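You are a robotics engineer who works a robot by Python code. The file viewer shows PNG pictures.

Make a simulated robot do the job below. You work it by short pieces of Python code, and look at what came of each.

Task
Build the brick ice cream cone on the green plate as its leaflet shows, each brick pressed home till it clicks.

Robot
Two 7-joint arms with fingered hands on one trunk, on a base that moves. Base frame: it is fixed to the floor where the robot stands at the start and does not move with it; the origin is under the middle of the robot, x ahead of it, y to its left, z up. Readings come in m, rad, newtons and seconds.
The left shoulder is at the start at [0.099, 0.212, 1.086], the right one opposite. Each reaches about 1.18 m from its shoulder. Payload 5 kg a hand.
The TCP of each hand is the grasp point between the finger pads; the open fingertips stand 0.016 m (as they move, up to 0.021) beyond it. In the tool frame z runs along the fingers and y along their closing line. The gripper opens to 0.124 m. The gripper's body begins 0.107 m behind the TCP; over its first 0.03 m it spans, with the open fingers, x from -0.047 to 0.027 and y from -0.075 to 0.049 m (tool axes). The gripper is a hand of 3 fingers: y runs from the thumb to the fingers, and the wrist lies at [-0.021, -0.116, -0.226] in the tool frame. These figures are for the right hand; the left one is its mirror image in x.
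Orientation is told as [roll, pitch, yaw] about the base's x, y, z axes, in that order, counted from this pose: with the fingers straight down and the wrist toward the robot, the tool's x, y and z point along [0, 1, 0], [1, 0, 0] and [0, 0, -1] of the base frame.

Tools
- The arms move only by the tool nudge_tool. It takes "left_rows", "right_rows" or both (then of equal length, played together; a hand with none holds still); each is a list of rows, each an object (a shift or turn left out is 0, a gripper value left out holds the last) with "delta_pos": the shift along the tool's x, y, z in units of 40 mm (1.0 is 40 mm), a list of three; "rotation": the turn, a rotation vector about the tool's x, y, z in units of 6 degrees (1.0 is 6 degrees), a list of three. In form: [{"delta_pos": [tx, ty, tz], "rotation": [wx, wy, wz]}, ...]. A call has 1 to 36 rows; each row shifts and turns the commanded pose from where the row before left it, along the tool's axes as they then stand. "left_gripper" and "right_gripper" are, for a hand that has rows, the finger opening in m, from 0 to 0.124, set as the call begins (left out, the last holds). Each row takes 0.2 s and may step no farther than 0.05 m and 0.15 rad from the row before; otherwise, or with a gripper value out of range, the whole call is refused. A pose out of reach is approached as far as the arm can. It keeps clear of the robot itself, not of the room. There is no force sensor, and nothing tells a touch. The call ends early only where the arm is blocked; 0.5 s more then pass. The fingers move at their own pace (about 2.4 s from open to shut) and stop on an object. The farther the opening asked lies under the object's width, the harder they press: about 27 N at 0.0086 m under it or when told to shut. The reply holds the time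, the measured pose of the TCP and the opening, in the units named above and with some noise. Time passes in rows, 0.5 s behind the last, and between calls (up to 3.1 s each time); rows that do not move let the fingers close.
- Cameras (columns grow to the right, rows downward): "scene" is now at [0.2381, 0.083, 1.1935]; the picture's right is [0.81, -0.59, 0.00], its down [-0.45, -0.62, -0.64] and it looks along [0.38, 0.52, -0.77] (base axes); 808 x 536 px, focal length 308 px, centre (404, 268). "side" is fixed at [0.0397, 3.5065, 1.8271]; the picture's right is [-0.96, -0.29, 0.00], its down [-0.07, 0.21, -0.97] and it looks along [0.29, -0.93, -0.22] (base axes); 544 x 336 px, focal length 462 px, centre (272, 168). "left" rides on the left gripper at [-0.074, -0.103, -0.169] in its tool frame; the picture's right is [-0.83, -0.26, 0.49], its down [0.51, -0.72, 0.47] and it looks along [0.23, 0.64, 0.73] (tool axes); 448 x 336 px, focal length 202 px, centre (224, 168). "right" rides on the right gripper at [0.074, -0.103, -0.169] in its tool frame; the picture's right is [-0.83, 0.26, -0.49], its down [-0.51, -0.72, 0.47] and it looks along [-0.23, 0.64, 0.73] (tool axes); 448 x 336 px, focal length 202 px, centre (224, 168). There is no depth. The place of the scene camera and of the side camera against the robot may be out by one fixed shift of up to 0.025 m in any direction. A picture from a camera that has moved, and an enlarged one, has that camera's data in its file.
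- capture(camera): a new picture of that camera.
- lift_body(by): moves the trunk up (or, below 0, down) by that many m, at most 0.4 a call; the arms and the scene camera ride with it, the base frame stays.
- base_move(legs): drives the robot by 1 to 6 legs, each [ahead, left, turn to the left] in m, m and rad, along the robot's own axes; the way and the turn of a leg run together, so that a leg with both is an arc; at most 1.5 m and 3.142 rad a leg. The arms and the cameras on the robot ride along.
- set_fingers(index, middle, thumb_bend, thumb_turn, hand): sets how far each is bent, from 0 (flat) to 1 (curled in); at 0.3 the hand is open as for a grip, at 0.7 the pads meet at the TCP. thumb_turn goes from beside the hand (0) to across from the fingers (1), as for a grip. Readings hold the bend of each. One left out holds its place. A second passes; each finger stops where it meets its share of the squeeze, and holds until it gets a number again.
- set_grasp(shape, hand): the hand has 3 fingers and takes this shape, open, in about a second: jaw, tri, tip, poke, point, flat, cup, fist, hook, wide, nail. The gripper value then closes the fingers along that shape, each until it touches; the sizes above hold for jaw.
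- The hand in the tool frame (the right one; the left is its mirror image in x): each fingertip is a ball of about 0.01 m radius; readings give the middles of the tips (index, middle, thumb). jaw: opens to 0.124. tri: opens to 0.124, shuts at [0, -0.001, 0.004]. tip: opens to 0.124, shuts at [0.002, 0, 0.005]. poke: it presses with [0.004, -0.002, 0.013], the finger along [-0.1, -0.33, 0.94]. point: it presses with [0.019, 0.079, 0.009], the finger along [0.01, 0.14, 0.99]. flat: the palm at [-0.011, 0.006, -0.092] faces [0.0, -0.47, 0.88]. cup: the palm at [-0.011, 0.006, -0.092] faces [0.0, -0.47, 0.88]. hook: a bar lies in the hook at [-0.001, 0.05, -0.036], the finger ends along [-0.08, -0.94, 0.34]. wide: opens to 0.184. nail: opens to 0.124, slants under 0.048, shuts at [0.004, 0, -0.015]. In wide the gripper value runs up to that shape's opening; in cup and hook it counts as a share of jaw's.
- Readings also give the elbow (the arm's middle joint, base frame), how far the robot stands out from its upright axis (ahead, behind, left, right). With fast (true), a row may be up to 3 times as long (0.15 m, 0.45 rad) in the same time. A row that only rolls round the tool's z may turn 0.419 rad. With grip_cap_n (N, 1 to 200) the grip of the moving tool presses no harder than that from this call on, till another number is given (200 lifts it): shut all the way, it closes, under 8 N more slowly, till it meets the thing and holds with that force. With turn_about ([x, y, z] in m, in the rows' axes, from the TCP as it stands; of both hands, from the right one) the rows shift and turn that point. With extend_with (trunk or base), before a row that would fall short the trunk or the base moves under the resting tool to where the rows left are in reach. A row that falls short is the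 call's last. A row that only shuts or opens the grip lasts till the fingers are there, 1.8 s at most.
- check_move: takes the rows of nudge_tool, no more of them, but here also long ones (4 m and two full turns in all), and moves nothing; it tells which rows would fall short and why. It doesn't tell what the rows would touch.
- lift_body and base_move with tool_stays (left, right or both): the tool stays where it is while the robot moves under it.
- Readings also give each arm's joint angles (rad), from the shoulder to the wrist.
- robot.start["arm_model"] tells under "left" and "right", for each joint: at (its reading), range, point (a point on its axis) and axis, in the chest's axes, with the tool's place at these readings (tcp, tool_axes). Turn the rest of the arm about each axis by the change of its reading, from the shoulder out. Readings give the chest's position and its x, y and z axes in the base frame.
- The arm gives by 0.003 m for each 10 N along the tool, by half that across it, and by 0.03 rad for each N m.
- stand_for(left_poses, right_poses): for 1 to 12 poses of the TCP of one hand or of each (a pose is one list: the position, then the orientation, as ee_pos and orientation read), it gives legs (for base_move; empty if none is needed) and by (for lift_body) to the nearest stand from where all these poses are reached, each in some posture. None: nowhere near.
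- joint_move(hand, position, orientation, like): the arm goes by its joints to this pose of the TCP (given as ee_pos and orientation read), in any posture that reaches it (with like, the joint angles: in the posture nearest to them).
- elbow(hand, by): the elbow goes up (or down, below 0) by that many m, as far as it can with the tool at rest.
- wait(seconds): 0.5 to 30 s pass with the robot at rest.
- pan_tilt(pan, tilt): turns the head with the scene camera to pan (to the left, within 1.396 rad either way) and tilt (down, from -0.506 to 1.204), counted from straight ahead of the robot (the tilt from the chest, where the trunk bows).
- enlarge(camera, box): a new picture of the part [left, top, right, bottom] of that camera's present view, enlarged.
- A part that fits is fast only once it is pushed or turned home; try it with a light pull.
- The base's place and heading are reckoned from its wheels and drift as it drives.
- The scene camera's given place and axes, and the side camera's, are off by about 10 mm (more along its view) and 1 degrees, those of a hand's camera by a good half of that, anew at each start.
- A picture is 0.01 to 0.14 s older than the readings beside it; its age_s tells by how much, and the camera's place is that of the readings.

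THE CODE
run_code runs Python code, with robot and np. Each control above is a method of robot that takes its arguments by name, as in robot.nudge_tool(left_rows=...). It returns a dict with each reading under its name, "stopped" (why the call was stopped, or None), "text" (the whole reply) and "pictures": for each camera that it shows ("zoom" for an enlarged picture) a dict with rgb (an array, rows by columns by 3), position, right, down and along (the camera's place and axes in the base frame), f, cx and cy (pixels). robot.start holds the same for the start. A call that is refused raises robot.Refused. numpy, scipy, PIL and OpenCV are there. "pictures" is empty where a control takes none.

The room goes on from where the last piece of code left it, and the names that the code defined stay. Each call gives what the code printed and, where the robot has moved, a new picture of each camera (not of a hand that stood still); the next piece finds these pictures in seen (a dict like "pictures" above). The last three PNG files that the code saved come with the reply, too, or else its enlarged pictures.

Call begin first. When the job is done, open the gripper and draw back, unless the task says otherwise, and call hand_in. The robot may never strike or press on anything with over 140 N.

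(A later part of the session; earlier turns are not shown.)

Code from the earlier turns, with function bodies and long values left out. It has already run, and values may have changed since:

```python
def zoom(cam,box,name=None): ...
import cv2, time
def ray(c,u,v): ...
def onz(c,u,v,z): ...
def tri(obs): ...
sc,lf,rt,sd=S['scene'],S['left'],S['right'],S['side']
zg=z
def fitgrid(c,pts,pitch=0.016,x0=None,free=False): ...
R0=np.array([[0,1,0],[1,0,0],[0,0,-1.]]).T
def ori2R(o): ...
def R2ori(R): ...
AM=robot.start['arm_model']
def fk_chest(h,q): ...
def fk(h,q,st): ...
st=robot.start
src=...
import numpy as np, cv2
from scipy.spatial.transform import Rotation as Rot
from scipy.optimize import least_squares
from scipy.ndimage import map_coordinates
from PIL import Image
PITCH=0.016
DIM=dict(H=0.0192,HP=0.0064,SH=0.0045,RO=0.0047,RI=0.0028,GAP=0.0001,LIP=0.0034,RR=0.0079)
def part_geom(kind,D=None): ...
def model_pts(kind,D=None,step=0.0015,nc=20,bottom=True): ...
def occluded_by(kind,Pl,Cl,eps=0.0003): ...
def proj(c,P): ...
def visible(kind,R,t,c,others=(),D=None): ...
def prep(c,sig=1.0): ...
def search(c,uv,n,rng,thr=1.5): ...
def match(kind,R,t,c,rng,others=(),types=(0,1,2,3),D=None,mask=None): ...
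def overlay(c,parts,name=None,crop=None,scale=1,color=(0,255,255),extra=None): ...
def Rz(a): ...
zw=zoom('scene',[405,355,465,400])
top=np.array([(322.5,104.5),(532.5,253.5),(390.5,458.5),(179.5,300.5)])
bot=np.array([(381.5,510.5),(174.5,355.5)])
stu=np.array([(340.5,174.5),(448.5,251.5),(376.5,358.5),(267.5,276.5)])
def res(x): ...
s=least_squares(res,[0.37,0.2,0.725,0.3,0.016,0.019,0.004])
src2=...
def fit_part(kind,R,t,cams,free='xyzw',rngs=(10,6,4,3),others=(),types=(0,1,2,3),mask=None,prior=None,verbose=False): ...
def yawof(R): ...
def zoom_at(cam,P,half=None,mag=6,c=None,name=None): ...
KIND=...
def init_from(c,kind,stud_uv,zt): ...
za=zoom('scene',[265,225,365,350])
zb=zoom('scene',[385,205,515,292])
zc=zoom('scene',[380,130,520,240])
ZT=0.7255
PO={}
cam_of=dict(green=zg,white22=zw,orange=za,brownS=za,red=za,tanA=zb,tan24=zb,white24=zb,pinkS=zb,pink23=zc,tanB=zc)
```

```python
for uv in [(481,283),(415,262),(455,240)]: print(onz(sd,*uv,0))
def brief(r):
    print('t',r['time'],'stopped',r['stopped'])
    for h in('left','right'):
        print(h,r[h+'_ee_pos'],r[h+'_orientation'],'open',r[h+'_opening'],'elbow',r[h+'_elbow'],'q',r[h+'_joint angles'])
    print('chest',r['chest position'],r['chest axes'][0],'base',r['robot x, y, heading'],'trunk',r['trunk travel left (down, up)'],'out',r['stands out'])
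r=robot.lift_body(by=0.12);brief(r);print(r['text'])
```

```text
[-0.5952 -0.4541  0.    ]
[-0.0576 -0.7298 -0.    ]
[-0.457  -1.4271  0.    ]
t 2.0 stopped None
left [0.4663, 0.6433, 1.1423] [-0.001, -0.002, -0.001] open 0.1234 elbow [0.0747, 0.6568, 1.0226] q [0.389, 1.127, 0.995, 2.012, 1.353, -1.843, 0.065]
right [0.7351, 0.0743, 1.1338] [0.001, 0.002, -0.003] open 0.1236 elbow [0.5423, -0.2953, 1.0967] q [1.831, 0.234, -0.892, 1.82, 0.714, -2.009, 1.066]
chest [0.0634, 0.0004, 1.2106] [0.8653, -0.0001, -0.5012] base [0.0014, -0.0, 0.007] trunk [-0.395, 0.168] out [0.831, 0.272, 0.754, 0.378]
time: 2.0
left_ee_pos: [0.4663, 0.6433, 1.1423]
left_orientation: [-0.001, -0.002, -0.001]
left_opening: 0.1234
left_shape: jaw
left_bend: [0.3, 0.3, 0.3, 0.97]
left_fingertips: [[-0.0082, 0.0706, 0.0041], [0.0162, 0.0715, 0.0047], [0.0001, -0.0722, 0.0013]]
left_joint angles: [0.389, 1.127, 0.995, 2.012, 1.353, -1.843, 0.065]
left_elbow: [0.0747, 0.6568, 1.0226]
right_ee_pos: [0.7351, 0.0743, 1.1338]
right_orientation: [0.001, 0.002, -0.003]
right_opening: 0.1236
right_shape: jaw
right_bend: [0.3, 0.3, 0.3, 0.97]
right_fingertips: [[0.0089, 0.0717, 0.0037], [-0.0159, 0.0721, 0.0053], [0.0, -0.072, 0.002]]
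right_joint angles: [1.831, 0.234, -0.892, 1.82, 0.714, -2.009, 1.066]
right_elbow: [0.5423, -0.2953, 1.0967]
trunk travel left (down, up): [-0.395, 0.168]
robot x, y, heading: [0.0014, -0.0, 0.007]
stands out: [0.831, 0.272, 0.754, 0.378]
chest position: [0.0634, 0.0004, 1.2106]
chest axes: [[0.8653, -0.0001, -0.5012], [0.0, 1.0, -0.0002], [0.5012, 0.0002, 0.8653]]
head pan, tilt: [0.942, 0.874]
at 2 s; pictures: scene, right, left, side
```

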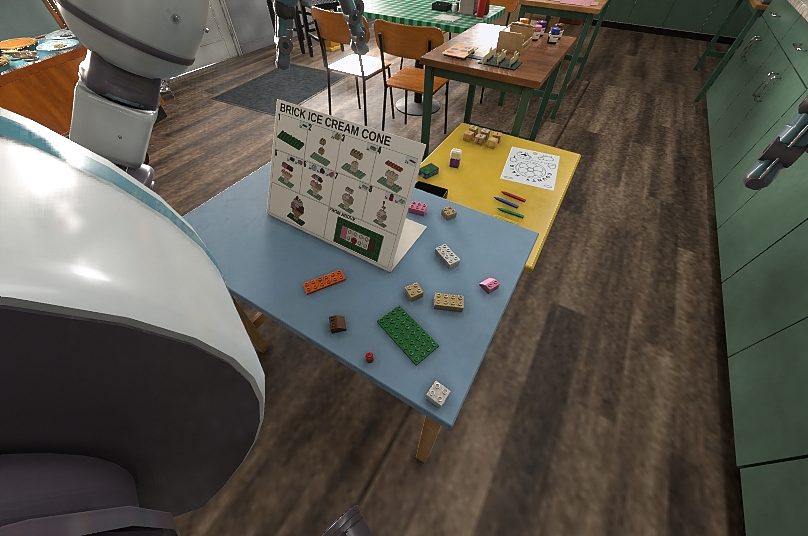

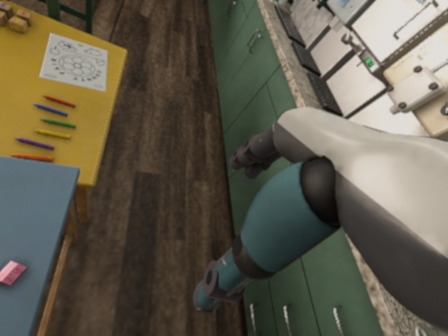

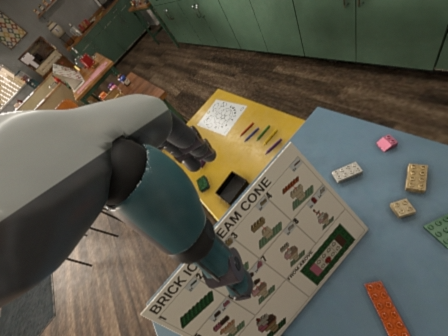

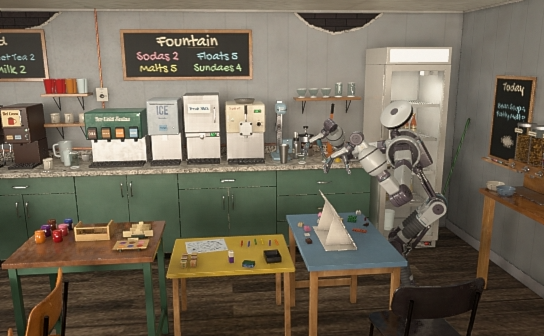

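```python
st=r
def ik(h,p,R,C,c,q0,elbow_z=None,wq=0.02):
    rg=np.array(AM[h]['range'])
    pl=C.T@(p-c);Rl=C.T@R
    def res(q):
        pp,RR,P=fk_chest(h,q)
        e=[(pp-pl)*100,Rot.from_matrix(RR@Rl.T).as_rotvec()*30,(q-q0)*wq]
        if elbow_z is not None: e.append([((C@P[3]+c)[2]-elbow_z)*2])
        return np.concatenate(e)
    s=least_squares(res,np.clip(q0,rg[:,0]+1e-3,rg[:,1]-1e-3),bounds=(rg[:,0],rg[:,1]),max_nfev=60)
    pp,RR,P=fk_chest(h,s.x)
    return s.x,np.linalg.norm(s.fun[:6]),P@C.T+c,np.minimum(s.x-rg[:,0],rg[:,1]-s.x).min()
Cc=np.array(st['chest axes']).T;cc=np.array(st['chest position'])
targets=dict(tower0=(0.396,0.328,0.745,4),tower1=(0.396,0.328,0.90,4),tanA=(0.469,0.401,0.74,-8),tanB=(0.719,0.564,0.74,-7),tan24=(0.516,0.333,0.74,46),orange=(0.318,0.552,0.74,81),pink23=(0.658,0.63,0.74,32),white22=(0.367,0.194,0.74,17),pinkS=(0.629,0.317,0.74,-3),brownS=(0.289,0.432,0.74,69),white24=(0.603,0.439,0.74,-5),red=(0.303,0.327,0.74,20))
t0=time.time()
for bx,by,bh in[(-0.06,0.05,0.5),(-0.05,0.0,0.75)]:
    C=Rz(bh)@Cc;c=Rz(bh)@cc+[bx,by,0]
    for h in('left','right'):
        print((bx,by,bh),h)
        for n,(x,y,z,w) in targets.items():
            q,e,P,m=ik(h,np.array([x,y,z]),ori2R([0,0,np.radians(w)]),C,c,np.array(st[h+'_joint angles']),elbow_z=1.0)
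            print('  ',n,'err %.2f margin %.2f'%(e,m),'elbow',P[3].round(2),q.round(2))
print(time.time()-t0)
```

```text
(-0.06, 0.05, 0.5) left
   tower0 err 0.00 margin 0.21 elbow [0.02 0.7  1.  ] [ 1.49  0.8  -1.54  2.31  0.4  -1.26  1.17]
   tower1 err 0.00 margin 0.07 elbow [0.04 0.69 1.  ] [ 1.48  0.75 -1.14  2.44  0.7  -1.57  1.02]
   tanA err 0.00 margin 0.44 elbow [0.  0.7 1. ] [ 1.46  0.83 -1.36  2.07  0.68 -1.01  0.69]
   tanB err 0.00 margin 0.87 elbow [0.17 0.63 1.  ] [ 1.59  0.47 -1.17  1.18  1.09 -0.89  0.01]
   tan24 err 0.00 margin 0.31 elbow [0.17 0.63 1.  ] [ 1.62  0.47 -1.59  1.99  0.47 -1.7   1.8 ]
   orange err 0.00 margin 0.13 elbow [-0.07  0.71  1.  ] [ 1.33  0.96 -1.29  2.24  0.45 -1.87  2.06]
   pink23 err 0.00 margin 0.91 elbow [0.11 0.66 1.  ] [ 1.56  0.59 -1.21  1.4   0.63 -1.1   0.93]
   white22 err 0.00 margin 0.17 elbow [0.18 0.62 1.  ] [ 1.65  0.44 -1.85  2.34  0.33 -1.67  1.75]
   pinkS err 0.00 margin 0.79 elbow [0.17 0.62 1.  ] [ 1.62  0.46 -1.46  1.73  0.67 -1.06  0.83]
   brownS err 0.03 margin 0.00 elbow [-0.14  0.46  0.76] [ 0.55  0.45 -0.59  2.41 -0.27 -2.01  1.23]
   white24 err 0.00 margin 0.80 elbow [0.09 0.67 1.  ] [ 1.55  0.64 -1.34  1.72  0.81 -0.96  0.56]
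   red err 0.00 margin 0.03 elbow [-0.01  0.7   1.  ] [ 1.47  0.85 -1.69  2.49  0.21 -1.52  1.54]
(-0.06, 0.05, 0.5) right
   tower0 err 0.00 margin 0.09 elbow [ 0.55 -0.06  1.  ] [ 1.64  0.44 -1.71  2.19  0.5  -1.92  2.12]
   tower1 err 0.01 margin 0.00 elbow [ 0.58 -0.03  1.13] [ 1.93  0.43 -1.62  2.31  0.87 -2.01  2.2 ]
   tanA err 0.00 margin 0.10 elbow [ 0.54 -0.    1.  ] [ 1.65  0.33 -1.61  1.9   0.58 -1.91  2.14]
   tanB err 0.00 margin 0.43 elbow [0.48 0.13 1.  ] [ 1.64  0.03 -1.26  0.96  0.39 -1.49  1.53]
   tan24 err 0.00 margin 0.43 elbow [ 0.54 -0.2   1.  ] [ 1.53  0.73 -1.46  2.08  0.49 -1.22  1.15]
   orange err 0.00 margin 0.63 elbow [0.52 0.04 1.  ] [ 1.66  0.23 -1.63  1.83  0.65 -1.06  0.84]
   pink23 err 0.00 margin 0.46 elbow [0.49 0.12 1.  ] [ 1.65  0.06 -1.33  1.07  0.53 -1.16  1.03]
   white22 err 0.00 margin 0.03 elbow [ 0.53 -0.21  1.  ] [ 1.55  0.75 -1.79  2.49  0.26 -1.8   1.93]
   pinkS err 0.00 margin 0.35 elbow [ 0.55 -0.14  1.  ] [ 1.57  0.61 -1.43  1.85  0.49 -1.66  1.76]
   brownS err 0.00 margin 0.36 elbow [ 0.54 -0.03  1.  ] [ 1.65  0.39 -1.73  2.15  0.45 -1.27  1.21]
   white24 err 0.00 margin 0.30 elbow [ 0.54 -0.01  1.  ] [ 1.64  0.35 -1.48  1.62  0.52 -1.7   1.82]
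   red err 0.00 margin 0.12 elbow [ 0.54 -0.02  1.  ] [ 1.67  0.36 -1.85  2.3   0.43 -1.89  2.08]
(-0.05, 0.0, 0.75) left
   tower0 err 0.00 margin 0.34 elbow [-0.05  0.64  1.  ] [ 1.58  0.63 -1.58  2.18  0.52 -1.15  0.99]
   tower1 err 0.00 margin 0.21 elbow [-0.03  0.63  1.  ] [ 1.56  0.59 -1.21  2.3   0.76 -1.47  0.85]
   tanA err 0.00 margin 0.61 elbow [-0.04  0.63  1.  ] [ 1.57  0.61 -1.46  1.91  0.82 -0.94  0.49]
   tanB err 0.00 margin 0.50 elbow [0.17 0.52 1.  ] [ 1.63  0.1  -1.09  0.83  1.13 -0.92 -0.31]
   tan24 err 0.00 margin 0.42 elbow [0.1  0.57 1.  ] [ 1.65  0.29 -1.62  1.87  0.47 -1.59  1.66]
   orange err 0.00 margin 0.23 elbow [-0.11  0.64  1.  ] [ 1.51  0.76 -1.43  2.08  0.47 -1.77  1.91]
   pink23 err 0.00 margin 0.68 elbow [0.11 0.57 1.  ] [ 1.63  0.28 -1.25  1.13  0.68 -1.02  0.72]
   white22 err 0.00 margin 0.24 elbow [0.08 0.59 1.  ] [ 1.66  0.35 -1.84  2.28  0.35 -1.53  1.57]
   pinkS err 0.00 margin 0.63 elbow [0.13 0.56 1.  ] [ 1.65  0.23 -1.5   1.56  0.77 -0.98  0.64]
   brownS err 0.00 margin 0.18 elbow [-0.09  0.64  1.  ] [ 1.55  0.71 -1.62  2.28  0.41 -1.83  1.98]
   white24 err 0.00 margin 0.78 elbow [0.07 0.6  1.  ] [ 1.63  0.38 -1.41  1.52  0.93 -0.91  0.35]
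   red err 0.00 margin 0.13 elbow [-0.1   0.64  1.  ] [ 1.55  0.73 -1.69  2.38  0.31 -1.38  1.35]
(-0.05, 0.0, 0.75) right
   tower0 err 0.00 margin 0.04 elbow [ 0.58 -0.03  1.  ] [ 1.6   0.6  -1.64  2.21  0.53 -1.97  2.22]
   tower1 err 0.01 margin 0.00 elbow [0.62 0.01 1.15] [ 1.99  0.59 -1.66  2.34  0.96 -2.01  2.35]
   tanA err 0.00 margin 0.05 elbow [0.57 0.01 1.  ] [ 1.61  0.51 -1.53  1.93  0.61 -1.95  2.22]
   tanB err 0.00 margin 0.45 elbow [0.53 0.12 1.  ] [ 1.63  0.27 -1.22  1.07  0.43 -1.56  1.62]
   tan24 err 0.00 margin 0.37 elbow [ 0.58 -0.19  1.  ] [ 1.4   0.91 -1.32  2.14  0.45 -1.28  1.24]
   orange err 0.00 margin 0.65 elbow [0.56 0.06 1.  ] [ 1.64  0.41 -1.56  1.86  0.61 -1.1   0.93]
   pink23 err 0.00 margin 0.70 elbow [0.53 0.11 1.  ] [ 1.63  0.3  -1.27  1.17  0.53 -1.21  1.12]
   white22 err 0.13 margin 0.00 elbow [ 0.58 -0.16  1.  ] [ 1.47  0.86 -1.72  2.51  0.27 -1.89  2.06]
   pinkS err 0.00 margin 0.29 elbow [ 0.59 -0.13  1.  ] [ 1.47  0.81 -1.3   1.92  0.49 -1.71  1.83]
   brownS err 0.00 margin 0.34 elbow [0.58 0.   1.  ] [ 1.62  0.54 -1.66  2.18  0.42 -1.33  1.3 ]
   white24 err 0.00 margin 0.25 elbow [ 0.58 -0.    1.  ] [ 1.59  0.55 -1.39  1.69  0.53 -1.76  1.9 ]
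   red err 0.00 margin 0.06 elbow [0.57 0.02 1.  ] [ 1.64  0.49 -1.79  2.31  0.47 -1.95  2.19]
4.139705419540405
at 2 s; pictures: none, as the robot has not moved
```

```python
print(onz(sc,768,470,0),onz(sc,712,88,0))
r=robot.base_move(legs=[[-0.04,-0.11,0],[0,0,0.843]]);brief(r)
r=robot.pan_tilt(pan=0.0,tilt=0.6);brief(r)
print({k:v for k,v in r['pictures']['scene'].items() if k!='rgb'})
```

```text
[ 1.2795 -0.5022  0.    ] [4.6318 0.974  0.    ]
t 5.9 stopped None
left [-0.2105, 0.6691, 1.1432] [0.001, -0.003, 0.844] open 0.1234 elbow [-0.4809, 0.3823, 1.0212] q [0.389, 1.127, 0.995, 2.012, 1.353, -1.841, 0.065]
right [0.3926, 0.4901, 1.1356] [0.002, 0.0, 0.841] open 0.1236 elbow [0.5398, 0.0999, 1.1003] q [1.831, 0.234, -0.892, 1.82, 0.714, -2.009, 1.066]
chest [0.0013, -0.0613, 1.2094] [0.5754, 0.6465, -0.501] base [-0.0384, -0.1107, 0.846] trunk [-0.394, 0.169] out [0.83, 0.272, 0.753, 0.379]
t 7.5 stopped None
left [-0.2111, 0.6674, 1.1432] [-0.001, -0.003, 0.845] open 0.1234 elbow [-0.4809, 0.3823, 1.0212] q [0.389, 1.129, 0.995, 2.012, 1.353, -1.841, 0.065]
right [0.3927, 0.49, 1.1359] [0.002, 0.0, 0.843] open 0.1236 elbow [0.5399, 0.0969, 1.1009] q [1.831, 0.234, -0.892, 1.82, 0.714, -2.009, 1.066]
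chest [-0.0001, -0.0612, 1.2098] [0.5752, 0.6467, -0.5008] base [-0.0385, -0.1107, 0.846] trunk [-0.394, 0.169] out [0.83, 0.273, 0.754, 0.378]
Traceback (most recent call last):
  File "code13", line 5, in <module>
    print({k:v for k,v in r['pictures']['scene'].items() if k!='rgb'})
                          ~~~~~~~~~~~~~^^^^^^^^^
KeyError: 'scene'
at 8 s; pictures: scene, right, left, side
```

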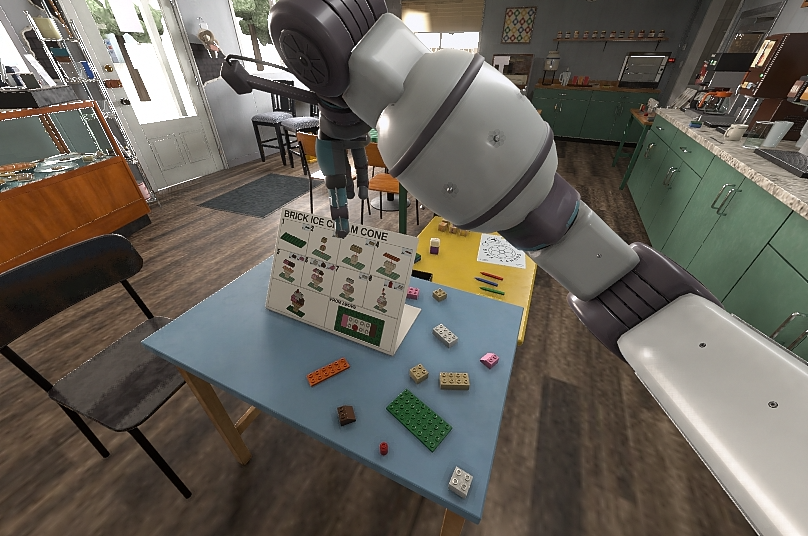

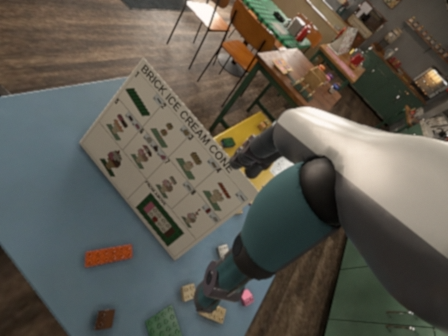

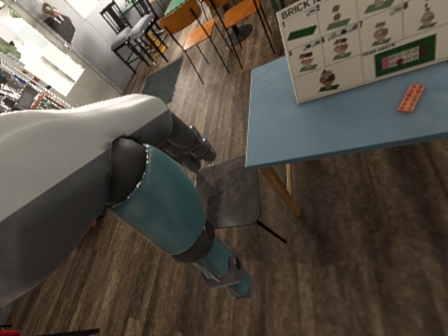

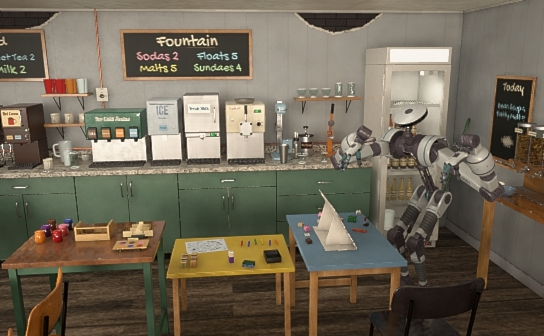

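```python
rs=[robot.wait(seconds=0.5) for i in range(12)]
for k in('left_ee_pos','left_orientation','right_ee_pos','right_orientation','left_joint angles','left_opening','chest position','left_fingertips'):
    a=np.array([r[k] for r in rs]);print(k,a.mean(0),a.std(0))
for i in range(3):
    r=robot.capture(camera='left');c=r['pictures']['left'];print(c['position'],c['along'],c['right'],c['age_s'])
print(r.keys(),r['text'])
for i in range(2):
    z=zoom('left',[300,50,400,125]);print(z['position'],z['along'],z['f'],z['cx'],z['cy'],z['rgb'].shape,z['rgb'][100,100:103].ravel())
for i in range(2):
    r=robot.capture(camera='scene');c=r['pictures']['scene'];print(c['position'],c['along'],c['right'],c['age_s'],c['f'])
print(robot.wait(seconds=0.5)['time'])
```

```text
left_ee_pos [-0.2111  0.6674  1.1432] [0. 0. 0.]
left_orientation [-0.001  -0.0032  0.845 ] [0.     0.0004 0.    ]
right_ee_pos [0.3927 0.49   1.1359] [0. 0. 0.]
right_orientation [0.002 0.    0.843] [0. 0. 0.]
left_joint angles [ 0.389   1.1288  0.995   2.012   1.353  -1.841   0.065 ] [0.     0.0006 0.     0.     0.     0.     0.    ]
left_opening 0.1234 0.0
chest position [-0.0001 -0.0612  1.2098] [0. 0. 0.]
left_fingertips [[-0.0082  0.0706  0.0041]
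 [ 0.0162  0.0715  0.0047]
 [ 0.0001 -0.0722  0.0013]] [[0. 0. 0.]
 [0. 0. 0.]
 [0. 0. 0.]]
[-0.2253  0.5417  1.312 ] [ 0.2544  0.6331 -0.731 ] [ 0.4449 -0.7477 -0.4928] 0.124
[-0.2253  0.5417  1.312 ] [ 0.2544  0.6331 -0.731 ] [ 0.4449 -0.7477 -0.4928] 0.124
[-0.2253  0.5417  1.312 ] [ 0.2544  0.6331 -0.731 ] [ 0.4449 -0.7477 -0.4928] 0.124
dict_keys(['stopped', 'text', 'taken', 'pictures']) taken
[-0.2253  0.5417  1.312 ] [ 0.2544  0.6331 -0.731 ] 905.1 -340.5 528.6 (336, 448, 3) [110 101  87  74  66  54  55  48  37]
[-0.2253  0.5417  1.312 ] [ 0.2544  0.6331 -0.731 ] 905.1 -340.5 528.6 (336, 448, 3) [109 100  86  72  65  52  55  50  38]
[0.1384 0.0935 1.3455] [ 0.5482  0.6158 -0.5659] [ 0.7469 -0.6649  0.    ] 0.125 308.4
[0.1384 0.0935 1.3455] [ 0.5482  0.6158 -0.5659] [ 0.7469 -0.6649  0.    ] 0.125 308.4
14.2
at 14 s; pictures: scene, side, 044_zoom.png, 045_zoom.png
```

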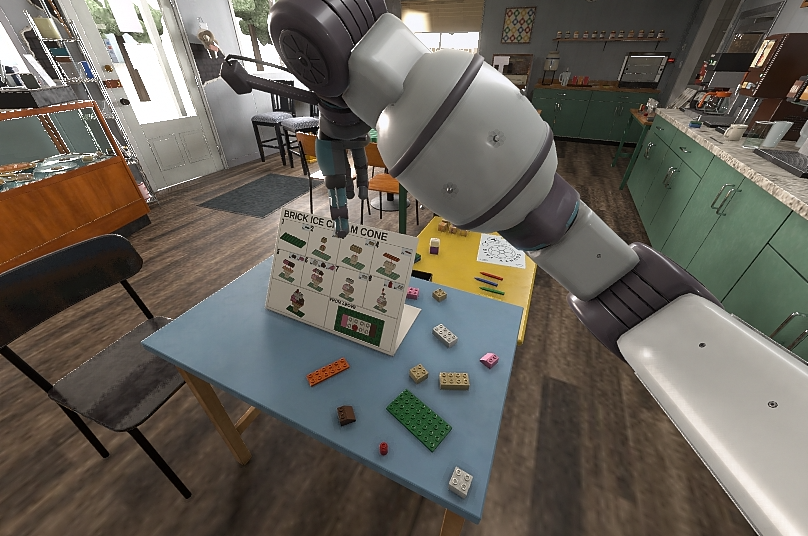

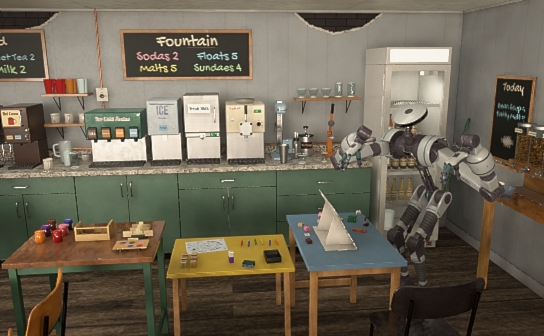

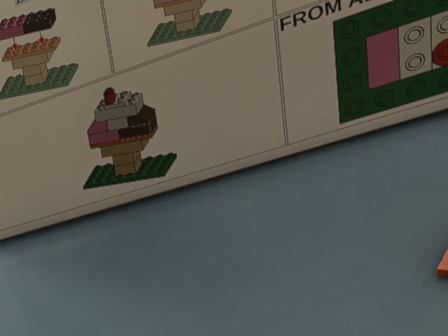

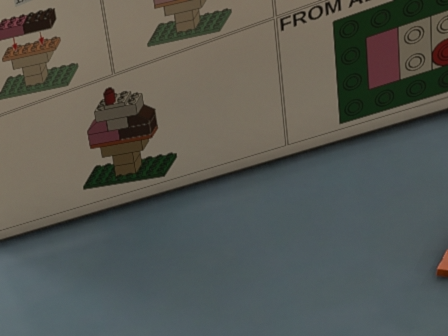

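```python
src3=r'''
CMD={}
LAST={}
def meas(h,r=None):
    r=r or LAST['r'];return np.array(r[h+'_ee_pos']),ori2R(r[h+'_orientation'])
def sync(h,r=None): CMD[h]=meas(h,r)
def rows_to(p0,Ra,p1,Rb,step=0.03,rstep=0.10,nmin=1):
    rv=Rot.from_matrix(Ra.T@Rb).as_rotvec()
    n=max(nmin,int(np.ceil(np.linalg.norm(p1-p0)/step-1e-9)),int(np.ceil(np.linalg.norm(rv)/rstep-1e-9)))
    rows=[];R=Ra
    for i in range(n):
        rows.append({'delta_pos':(R.T@(p1-p0)/n/0.04).tolist(),'rotation':(rv/n/np.radians(6)).tolist()})
        R=R@Rot.from_rotvec(rv/n).as_matrix()
    return rows
def go(h,p=None,R=None,grip=None,step=0.03,rstep=0.10,hold=0,check=True,quiet=False,**kw):
    p0,Ra=CMD[h];p=p0 if p is None else np.array(p,float);R=Ra if R is None else R
    rows=rows_to(p0,Ra,p,R,step,rstep)+[{}]*hold
    for i in range(0,len(rows),36):
        a={h+'_rows':rows[i:i+36]}
        if grip is not None: a[h+'_gripper']=grip
        r=robot.nudge_tool(**a,**kw);LAST['r']=r
        if r['stopped']:
            print('STOPPED',r['stopped']);sync(h);raise RuntimeError(r['text'])
    CMD[h]=(p,R);pm,Rm=meas(h)
    if not quiet: print(h,'at',pm,'err mm',((pm-p)*1000).round(1),'rot mrad',(Rot.from_matrix(Rm@R.T).as_rotvec()*1000).round(0),'open',r[h+'_opening'],'elbow',r[h+'_elbow'])
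    return r
def chk(h,p,R,**k):
    rows=rows_to(*CMD[h],np.array(p,float),R,0.04,0.12)
    return robot.check_move(**{h+'_rows':rows[:36]})['text']
def Ryaw(deg,pitch=0,roll=0): return ori2R([np.radians(roll),np.radians(pitch),np.radians(deg)])
'''
open('mot.py','w').write(src3);exec(src3)
LAST['r']=robot.wait(seconds=0.5);sync('left');sync('right')
print(chk('right',[0.60,0.15,1.0],Ryaw(70)))
print(chk('left',[0.25,0.45,1.05],Ryaw(20)))
```

```text
every row is in reach
right fingertips at the last pose, as now bent (base frame): [[0.615, 0.219, 0.996], [0.639, 0.212, 0.995], [0.574, 0.082, 0.998]]
every row is in reach
left fingertips at the last pose, as now bent (base frame): [[0.32, 0.465, 1.046], [0.311, 0.489, 1.045], [0.182, 0.425, 1.048]]
at 15 s; pictures: scene, side
```

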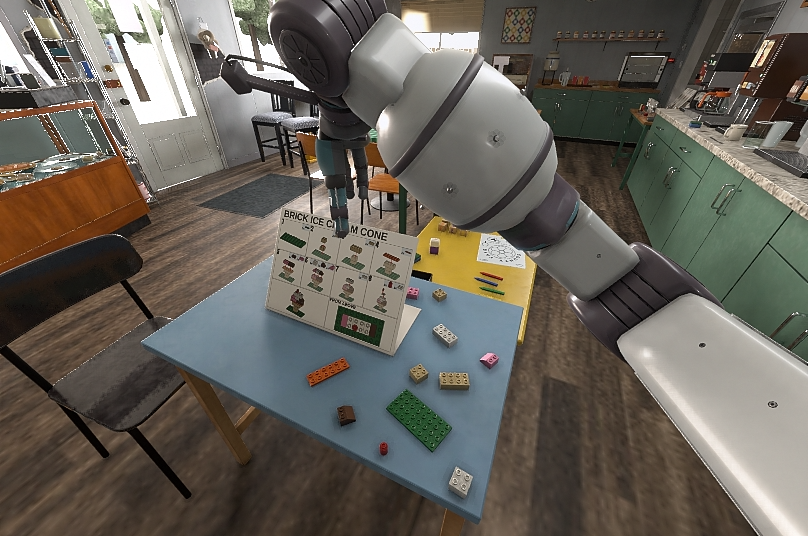

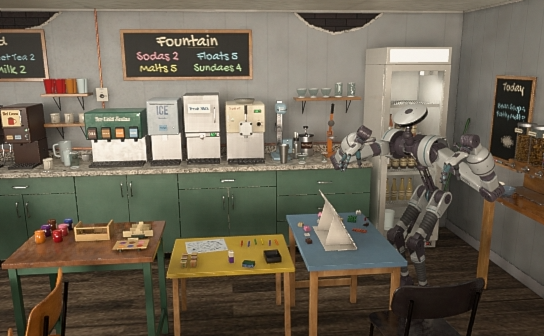

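```python
go('right',[0.60,0.17,1.10],Ryaw(65))
go('right',[0.58,0.17,0.98],Ryaw(70))
r=go('left',[0.25,0.45,1.05],Ryaw(20))
r=go('left',[0.33,0.42,0.92],Ryaw(5))
brief(r)
r=robot.pan_tilt(pan=0.0,tilt=0.85);brief(r)
```

```text
right at [0.6007 0.17   1.0959] err mm [ 0.7  0.  -4.1] rot mrad [ 3.  1. -5.] open 0.1236 elbow [0.6189, -0.3526, 1.157]
right at [0.5772 0.1673 0.98  ] err mm [-2.8 -2.7  0. ] rot mrad [-5. -1. -2.] open 0.1237 elbow [0.6062, -0.3824, 1.132]
left at [0.249  0.4484 1.0513] err mm [-1.  -1.6  1.3] rot mrad [-3. -2. -5.] open 0.1237 elbow [-0.2771, 0.4903, 1.4376]
left at [0.3283 0.4187 0.9214] err mm [-1.7 -1.3  1.4] rot mrad [-1. -1.  2.] open 0.1237 elbow [-0.1594, 0.5429, 1.3658]
t 26.0 stopped None
left [0.3283, 0.4187, 0.9214] [-0.001, -0.001, 0.089] open 0.1237 elbow [-0.1594, 0.5429, 1.3658] q [-0.506, 2.393, 0.785, 2.171, 1.105, -0.522, 0.918]
right [0.5779, 0.1676, 0.9815] [-0.003, 0.004, 1.22] open 0.1237 elbow [0.6054, -0.3856, 1.1346] q [1.525, 1.293, -0.916, 2.265, 1.18, -1.197, 0.578]
chest [0.0, -0.0613, 1.2087] [0.5752, 0.6467, -0.5008] base [-0.0385, -0.1107, 0.846] trunk [-0.394, 0.169] out [0.727, 0.273, 0.611, 0.753]
t 27.2 stopped None
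left [0.3281, 0.4187, 0.9215] [-0.001, -0.001, 0.089] open 0.1237 elbow [-0.1594, 0.5429, 1.3658] q [-0.506, 2.393, 0.785, 2.171, 1.107, -0.522, 0.918]
right [0.5777, 0.1676, 0.9816] [-0.003, 0.004, 1.22] open 0.1237 elbow [0.6054, -0.3856, 1.1346] q [1.525, 1.293, -0.916, 2.265, 1.18, -1.197, 0.578]
chest [-0.0001, -0.0613, 1.2087] [0.5753, 0.6468, -0.5008] base [-0.0385, -0.1107, 0.846] trunk [-0.394, 0.169] out [0.727, 0.273, 0.612, 0.753]
at 27 s; pictures: scene, right, left, side
```

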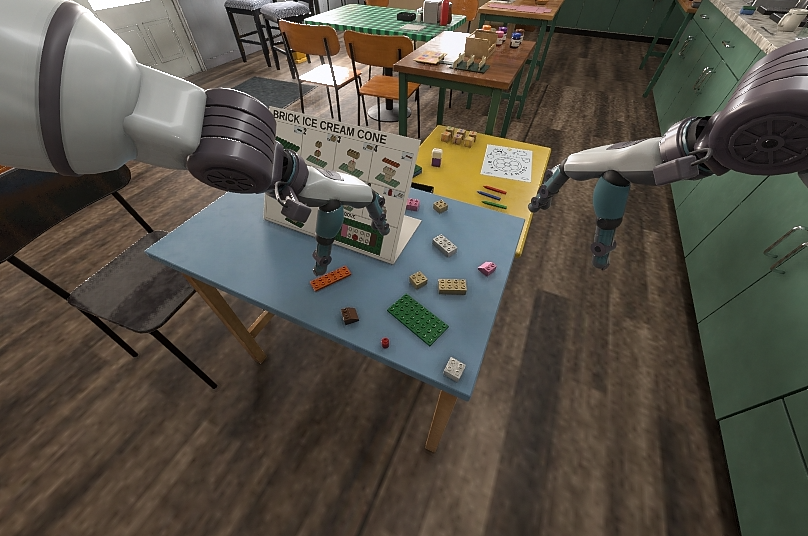

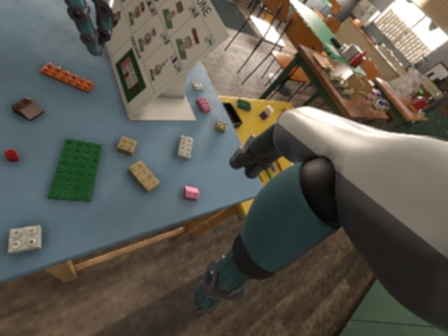

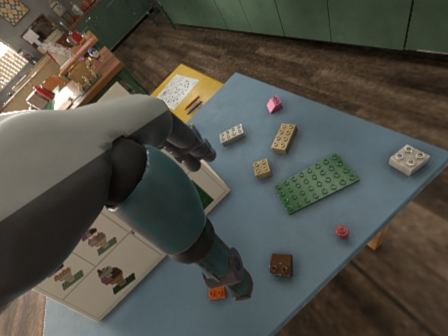

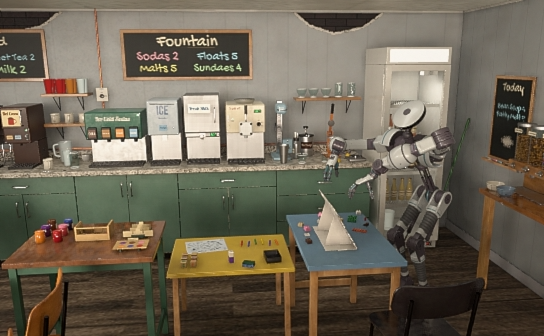

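```python
def campose(c): return np.array(c['position']),np.array([c['right'],c['down'],c['along']]).T
def orth(R):
    U,_,Vt=np.linalg.svd(R);return U@Vt
def auto_zoom(cam,kind,R,t,c,margin=0.012,maxmag=6):
    P=model_pts(kind)[0]@R.T+t
    uv=proj(c,P);d=np.linalg.norm(t-c['position']);m=margin*c['f']/d
    lo=uv.min(0)-m;hi=uv.max(0)+m;H,W=c['rgb'].shape[:2]
    ctr=(lo+hi)/2
    if (t-c['position'])@np.array(c['along'])<0.03 or not(5<ctr[0]<W-5 and 5<ctr[1]<H-5): return None
    mag=max(1.2,min(maxmag,W/(hi[0]-lo[0]),H/(hi[1]-lo[1])));w=W/mag;h=H/mag
    l=int(np.clip(ctr[0]-w/2,0,W-w));tp=int(np.clip(ctr[1]-h/2,0,H-h))
    return zoom(cam,[l,tp,min(W,l+int(round(w))),min(H,tp+int(round(h)))])
VIEWS=[]
def grab(cam,names=('green','white22','tan24','tanA','brownS','pinkS','white24','orange')):
    c=robot.capture(camera=cam)['pictures'][cam]
    v=dict(cam=cam,full=c,z={},r=LAST['r'],cmd=CMD.get(cam))
    for n in names:
        z=auto_zoom(cam,KIND[n],*PO[n],c,margin=0.025)
        if z is not None: v['z'][n]=z
    VIEWS.append(v);return v
LAST['r']=robot.wait(seconds=0.5)
grab('scene');grab('right');grab('left')
for p,a in [([0.37,0.42,0.84],(4,0,0)),([0.34,0.40,0.82],(-20,0,0)),([0.36,0.43,0.86],(-20,15,0)),([0.33,0.41,0.86],(25,15,0)),([0.33,0.38,0.84],(35,0,0)),([0.38,0.42,0.88],(10,0,15)),([0.38,0.42,0.86],(4,0,-15)),([0.40,0.40,0.86],(4,-12,0)),([0.396,0.36,0.82],(4,0,0))]:
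    R=Ryaw(*a);t=chk('left',p,R)
    if 'every row' not in t: print(t);continue
    go('left',p,R,grip=0.06,hold=3);v=grab('left')
    pc,Rc=campose(v['full']);pm,Rm=meas('left');pk,Rk=CMD['left']
    print('   cam in meas',Rm.T@(pc-pm),Rot.from_matrix(orth(Rm.T@Rc)).as_rotvec(),'in cmd',Rk.T@(pc-pk),Rot.from_matrix(orth(Rk.T@Rc)).as_rotvec())
ims=[v['z']['green']['rgb'] for v in VIEWS if v['cam']=='left']
while len(ims)%4: ims.append(ims[0]*0)
Image.fromarray(np.vstack([np.hstack(ims[i:i+4]) for i in range(0,len(ims),4)])).save('a.png')
```

```text
left at [0.3669 0.4191 0.84  ] err mm [-3.1 -0.9  0. ] rot mrad [1. 1. 2.] open 0.0626 elbow [-0.1086, 0.5624, 1.2934]
   cam in meas [-0.0741 -0.1022 -0.1694] [-0.5553 -0.8519 -2.5154] in cmd [-0.0752 -0.105  -0.1694] [-0.5574 -0.8501 -2.5172]
left at [0.3381 0.3998 0.8204] err mm [-1.9 -0.2  0.4] rot mrad [ 4. -1.  1.] open 0.0603 elbow [-0.1262, 0.5657, 1.2757]
   cam in meas [-0.0731 -0.1038 -0.1688] [-0.5577 -0.8538 -2.5148] in cmd [-0.0748 -0.1054 -0.1689] [-0.5632 -0.8523 -2.5138]
left at [0.3585 0.4318 0.8587] err mm [-1.5  1.8 -1.3] rot mrad [-0. -4. -0.] open 0.0603 elbow [-0.0782, 0.5569, 1.2945]
   cam in meas [-0.0731 -0.1017 -0.1683] [-0.5522 -0.8521 -2.5173] in cmd [-0.0721 -0.1039 -0.1661] [-0.5546 -0.8567 -2.5157]
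left at [0.3295 0.4089 0.8574] err mm [-0.5 -1.1 -2.6] rot mrad [-4. -2. -0.] open 0.0603 elbow [-0.0983, 0.5592, 1.2994]
   cam in meas [-0.0751 -0.1032 -0.1692] [-0.5528 -0.8525 -2.5166] in cmd [-0.0749 -0.1035 -0.1668] [-0.5464 -0.8541 -2.5177]
left at [0.3297 0.3782 0.8398] err mm [-0.3 -1.8 -0.2] rot mrad [-3. -5. -4.] open 0.0603 elbow [-0.0981, 0.5678, 1.2577]
   cam in meas [-0.0756 -0.1021 -0.1684] [-0.5567 -0.8514 -2.5174] in cmd [-0.0756 -0.104  -0.1684] [-0.5491 -0.856  -2.5157]
left at [0.381  0.4209 0.8804] err mm [1.  0.9 0.4] rot mrad [ 0.  1. -3.] open 0.0603 elbow [-0.0825, 0.5593, 1.287]
   cam in meas [-0.0753 -0.1039 -0.1693] [-0.5553 -0.8527 -2.5167] in cmd [-0.0742 -0.1029 -0.1695] [-0.5539 -0.8524 -2.5142]
left at [0.3804 0.4203 0.859 ] err mm [ 0.4  0.3 -1. ] rot mrad [ 3. -1. -3.] open 0.0603 elbow [-0.1345, 0.5698, 1.2625]
   cam in meas [-0.0745 -0.1035 -0.1695] [-0.5526 -0.8548 -2.5173] in cmd [-0.0742 -0.1033 -0.1683] [-0.5544 -0.8543 -2.5132]
left at [0.3998 0.4007 0.8582] err mm [-0.2  0.7 -1.8] rot mrad [ 2. -1. -0.] open 0.0603 elbow [-0.1444, 0.5745, 1.2122]
   cam in meas [-0.073  -0.102  -0.1705] [-0.5531 -0.8522 -2.5166] in cmd [-0.0725 -0.1028 -0.1685] [-0.5553 -0.8536 -2.5145]
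left at [0.3963 0.3583 0.8183] err mm [ 0.3 -1.7 -1.7] rot mrad [-1.  3. -3.] open 0.0603 elbow [-0.0737, 0.5647, 1.2306]
   cam in meas [-0.0738 -0.1032 -0.1708] [-0.5563 -0.8554 -2.516 ] in cmd [-0.075  -0.1027 -0.1695] [-0.5526 -0.852  -2.5149]
at 43 s; pictures: scene, left, side, a.png
```

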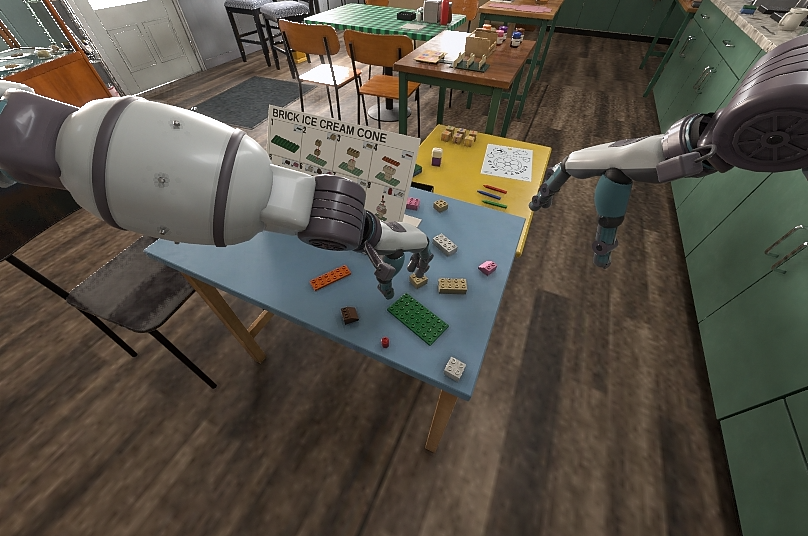

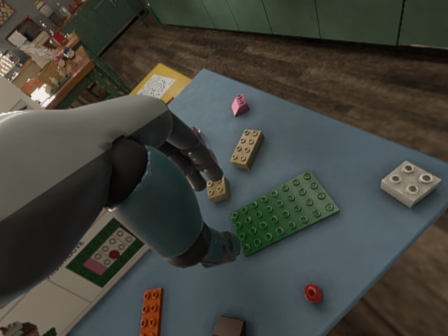

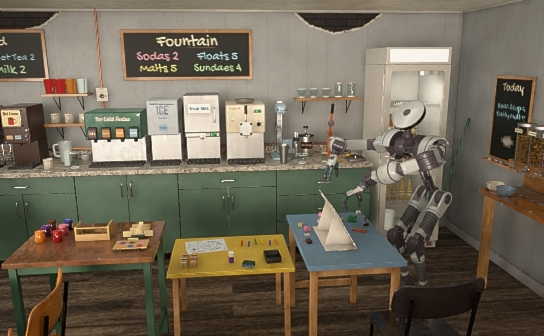

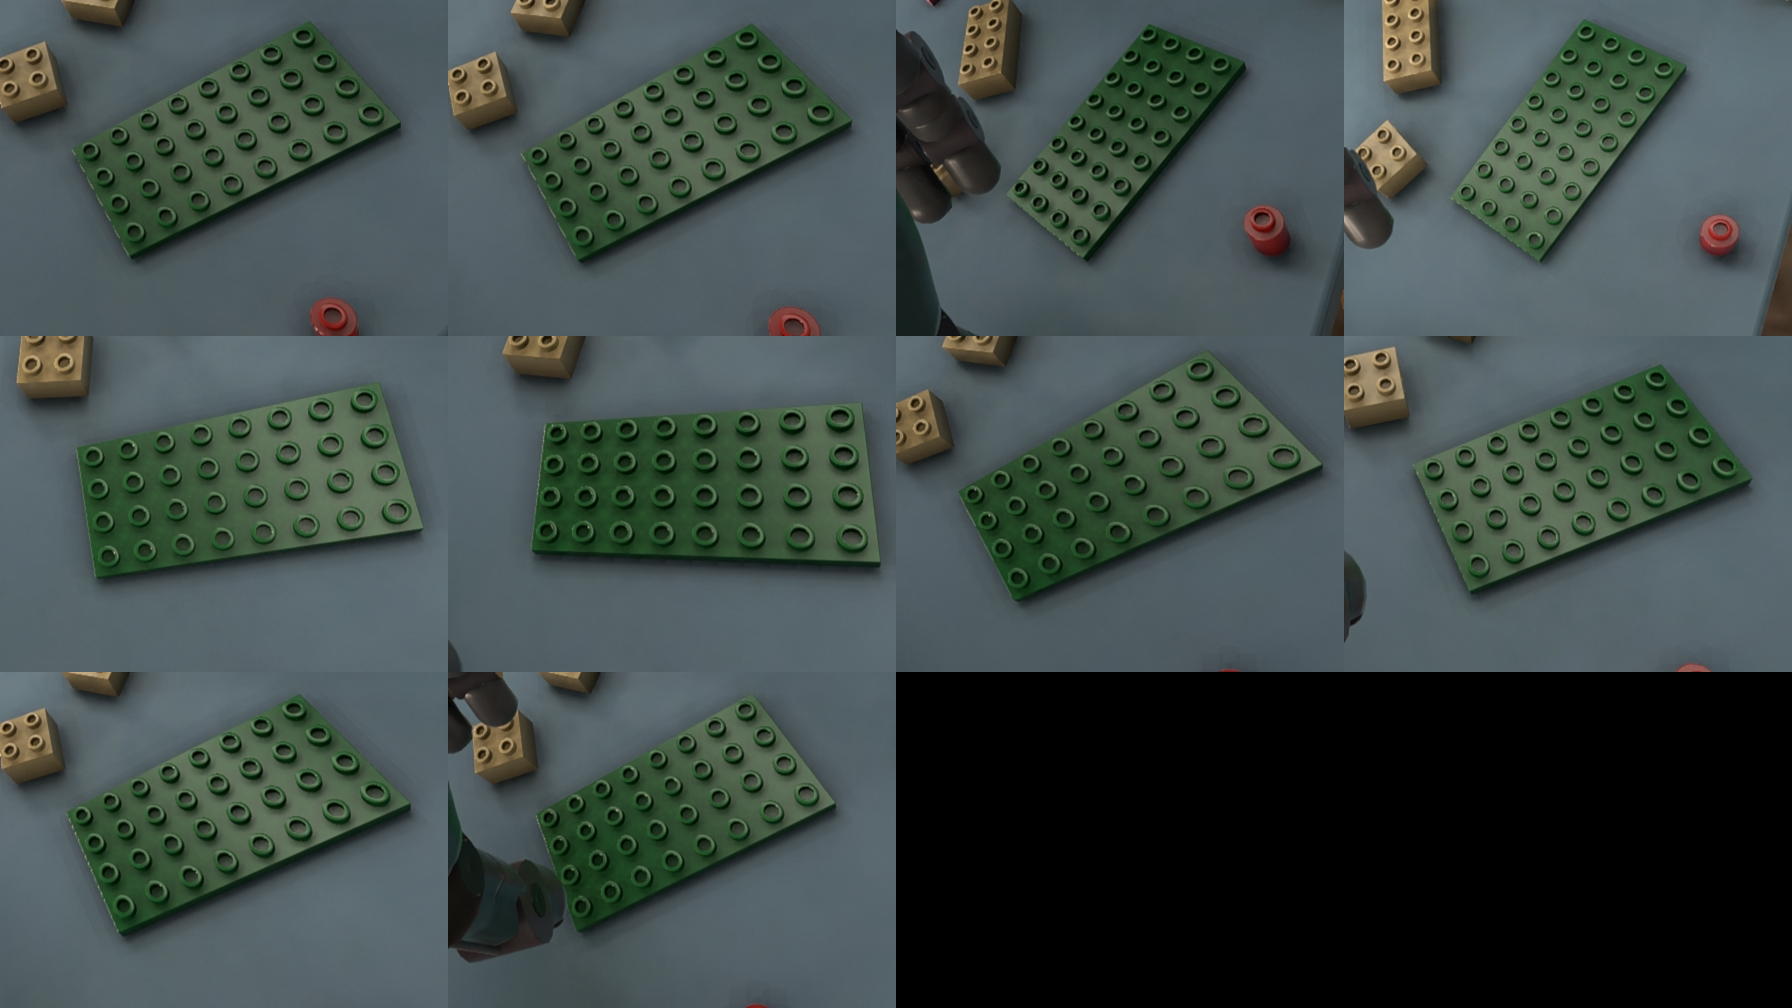

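```python
src4=r'''
def coarse(kind,R,t,c,rng=50,others=(),mask=None,sig=1.8):
    ok,P,T,K=visible(kind,R,t,c,others)
    if mask is not None: ok&=mask(P,K)
    W=P[ok]@R.T+t;uv=proj(c,W);d=proj(c,W+T[ok]@R.T*1e-4)-uv;d/=np.linalg.norm(d,axis=1,keepdims=True)+1e-12
    n=np.c_[-d[:,1],d[:,0]]
    g=cv2.GaussianBlur(prep(c),(0,0),sig);gx=cv2.Sobel(g,cv2.CV_32F,1,0)/8;gy=cv2.Sobel(g,cv2.CV_32F,0,1)/8
    A=np.pad((gx*gx).sum(2),rng+1);B=np.pad((gx*gy).sum(2),rng+1);C=np.pad((gy*gy).sum(2),rng+1)
    S=np.zeros((2*rng+1,2*rng+1),np.float32)
    wt=np.where(np.isin(K[ok],(0,3)),2.,1.)
    for (u,v),(a,b),w in zip(uv.astype(int),n,wt):
        sl=(slice(v+1,v+2*rng+2),slice(u+1,u+2*rng+2))
        e=np.sqrt(np.maximum(a*a*A[sl]+2*a*b*B[sl]+b*b*C[sl],0));f=np.sqrt(np.maximum(b*b*A[sl]-2*a*b*B[sl]+a*a*C[sl],0))
        S+=w*(np.minimum(e,4)-np.minimum(f,4))
    j,i=np.unravel_index(S.argmax(),S.shape);du,dv=i-rng,j-rng
    z=(t-c['position'])@np.array(c['along'])
    return t+(du*np.array(c['right'])+dv*np.array(c['down']))*z/c['f'],(du,dv,float(S.max()/wt.sum()))
def sheet(ims,cols,name):
    H=max(i.shape[0] for i in ims);W=max(i.shape[1] for i in ims)
    ims=[np.pad(i,((0,H-i.shape[0]),(0,W-i.shape[1]),(0,0))) for i in ims]
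    while len(ims)%cols: ims.append(ims[0]*0)
    Image.fromarray(np.vstack([np.hstack(ims[i:i+cols]) for i in range(0,len(ims),cols)])).save(name)
'''
open('vis3.py','w').write(src4);exec(src4)
ims=[]
for v in VIEWS:
    c=v['z']['green'];R,t=PO['green']
    t,inf=coarse(KIND['green'],R,t,c,rng=60)
    R,t,_=fit_part(KIND['green'],R,t,[c],free='xyzw',rngs=(6,5,4))
    R,t,info=fit_part(KIND['green'],R,t,[c],free='xyzuvw',rngs=(4,3,2,2))
    v['green']=(R,t);print(v['cam'],inf,t,np.degrees(Rot.from_matrix(R).as_euler('xyz')).round(2),info)
    if v['cam']!='scene': ims.append(overlay(c,[(KIND['green'],R,t)]))
sheet(ims,4,'a.png')
```

```text
scene (np.int64(-20), np.int64(-8), 2.4988907008495147) [0.3937 0.3361 0.7243] [ -0.15   0.56 -85.18] [(1648, 1670, 0.22)]
right (np.int64(-4), np.int64(39), 1.784539567980981) [0.3997 0.3095 0.7201] [ -0.33   0.28 -84.89] [(1506, 1628, 0.3)]
left (np.int64(15), np.int64(-32), 1.829987936872777) [0.4071 0.3163 0.7277] [  0.14   0.17 -85.22] [(1460, 1624, 0.24)]
left (np.int64(15), np.int64(-28), 1.8442108650517657) [0.4056 0.3169 0.7262] [  0.25   0.27 -85.2 ] [(1468, 1624, 0.22)]
left (np.int64(5), np.int64(-26), 1.545735719557346) [0.405  0.316  0.7266] [  0.57   0.26 -85.19] [(1444, 1597, 0.3)]
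left (np.int64(2), np.int64(-30), 1.9282787291984247) [0.4067 0.3152 0.7257] [  0.05   0.29 -85.31] [(1450, 1670, 0.26)]
left (np.int64(24), np.int64(-24), 2.040321412125254) [0.4064 0.3177 0.7239] [ -0.3    0.44 -85.26] [(1342, 1624, 0.3)]
left (np.int64(28), np.int64(-19), 1.6483390001746696) [0.4054 0.318  0.7256] [  0.23   0.36 -85.34] [(1534, 1624, 0.22)]
left (np.int64(20), np.int64(-30), 1.6647440592447917) [0.4056 0.3148 0.7251] [  0.24   0.21 -85.37] [(1450, 1624, 0.23)]
left (np.int64(15), np.int64(-26), 1.7971796795604675) [0.4057 0.3179 0.7262] [  0.06   0.42 -85.07] [(1471, 1670, 0.23)]
left (np.int64(15), np.int64(-25), 1.742886054806593) [0.4044 0.3173 0.7269] [  0.21   0.1  -85.2 ] [(1461, 1624, 0.24)]
left (np.int64(13), np.int64(-28), 1.8310556799415652) [0.4055 0.3173 0.7273] [  0.42   0.21 -85.24] [(1487, 1624, 0.23)]
at 43 s; pictures: a.png
```

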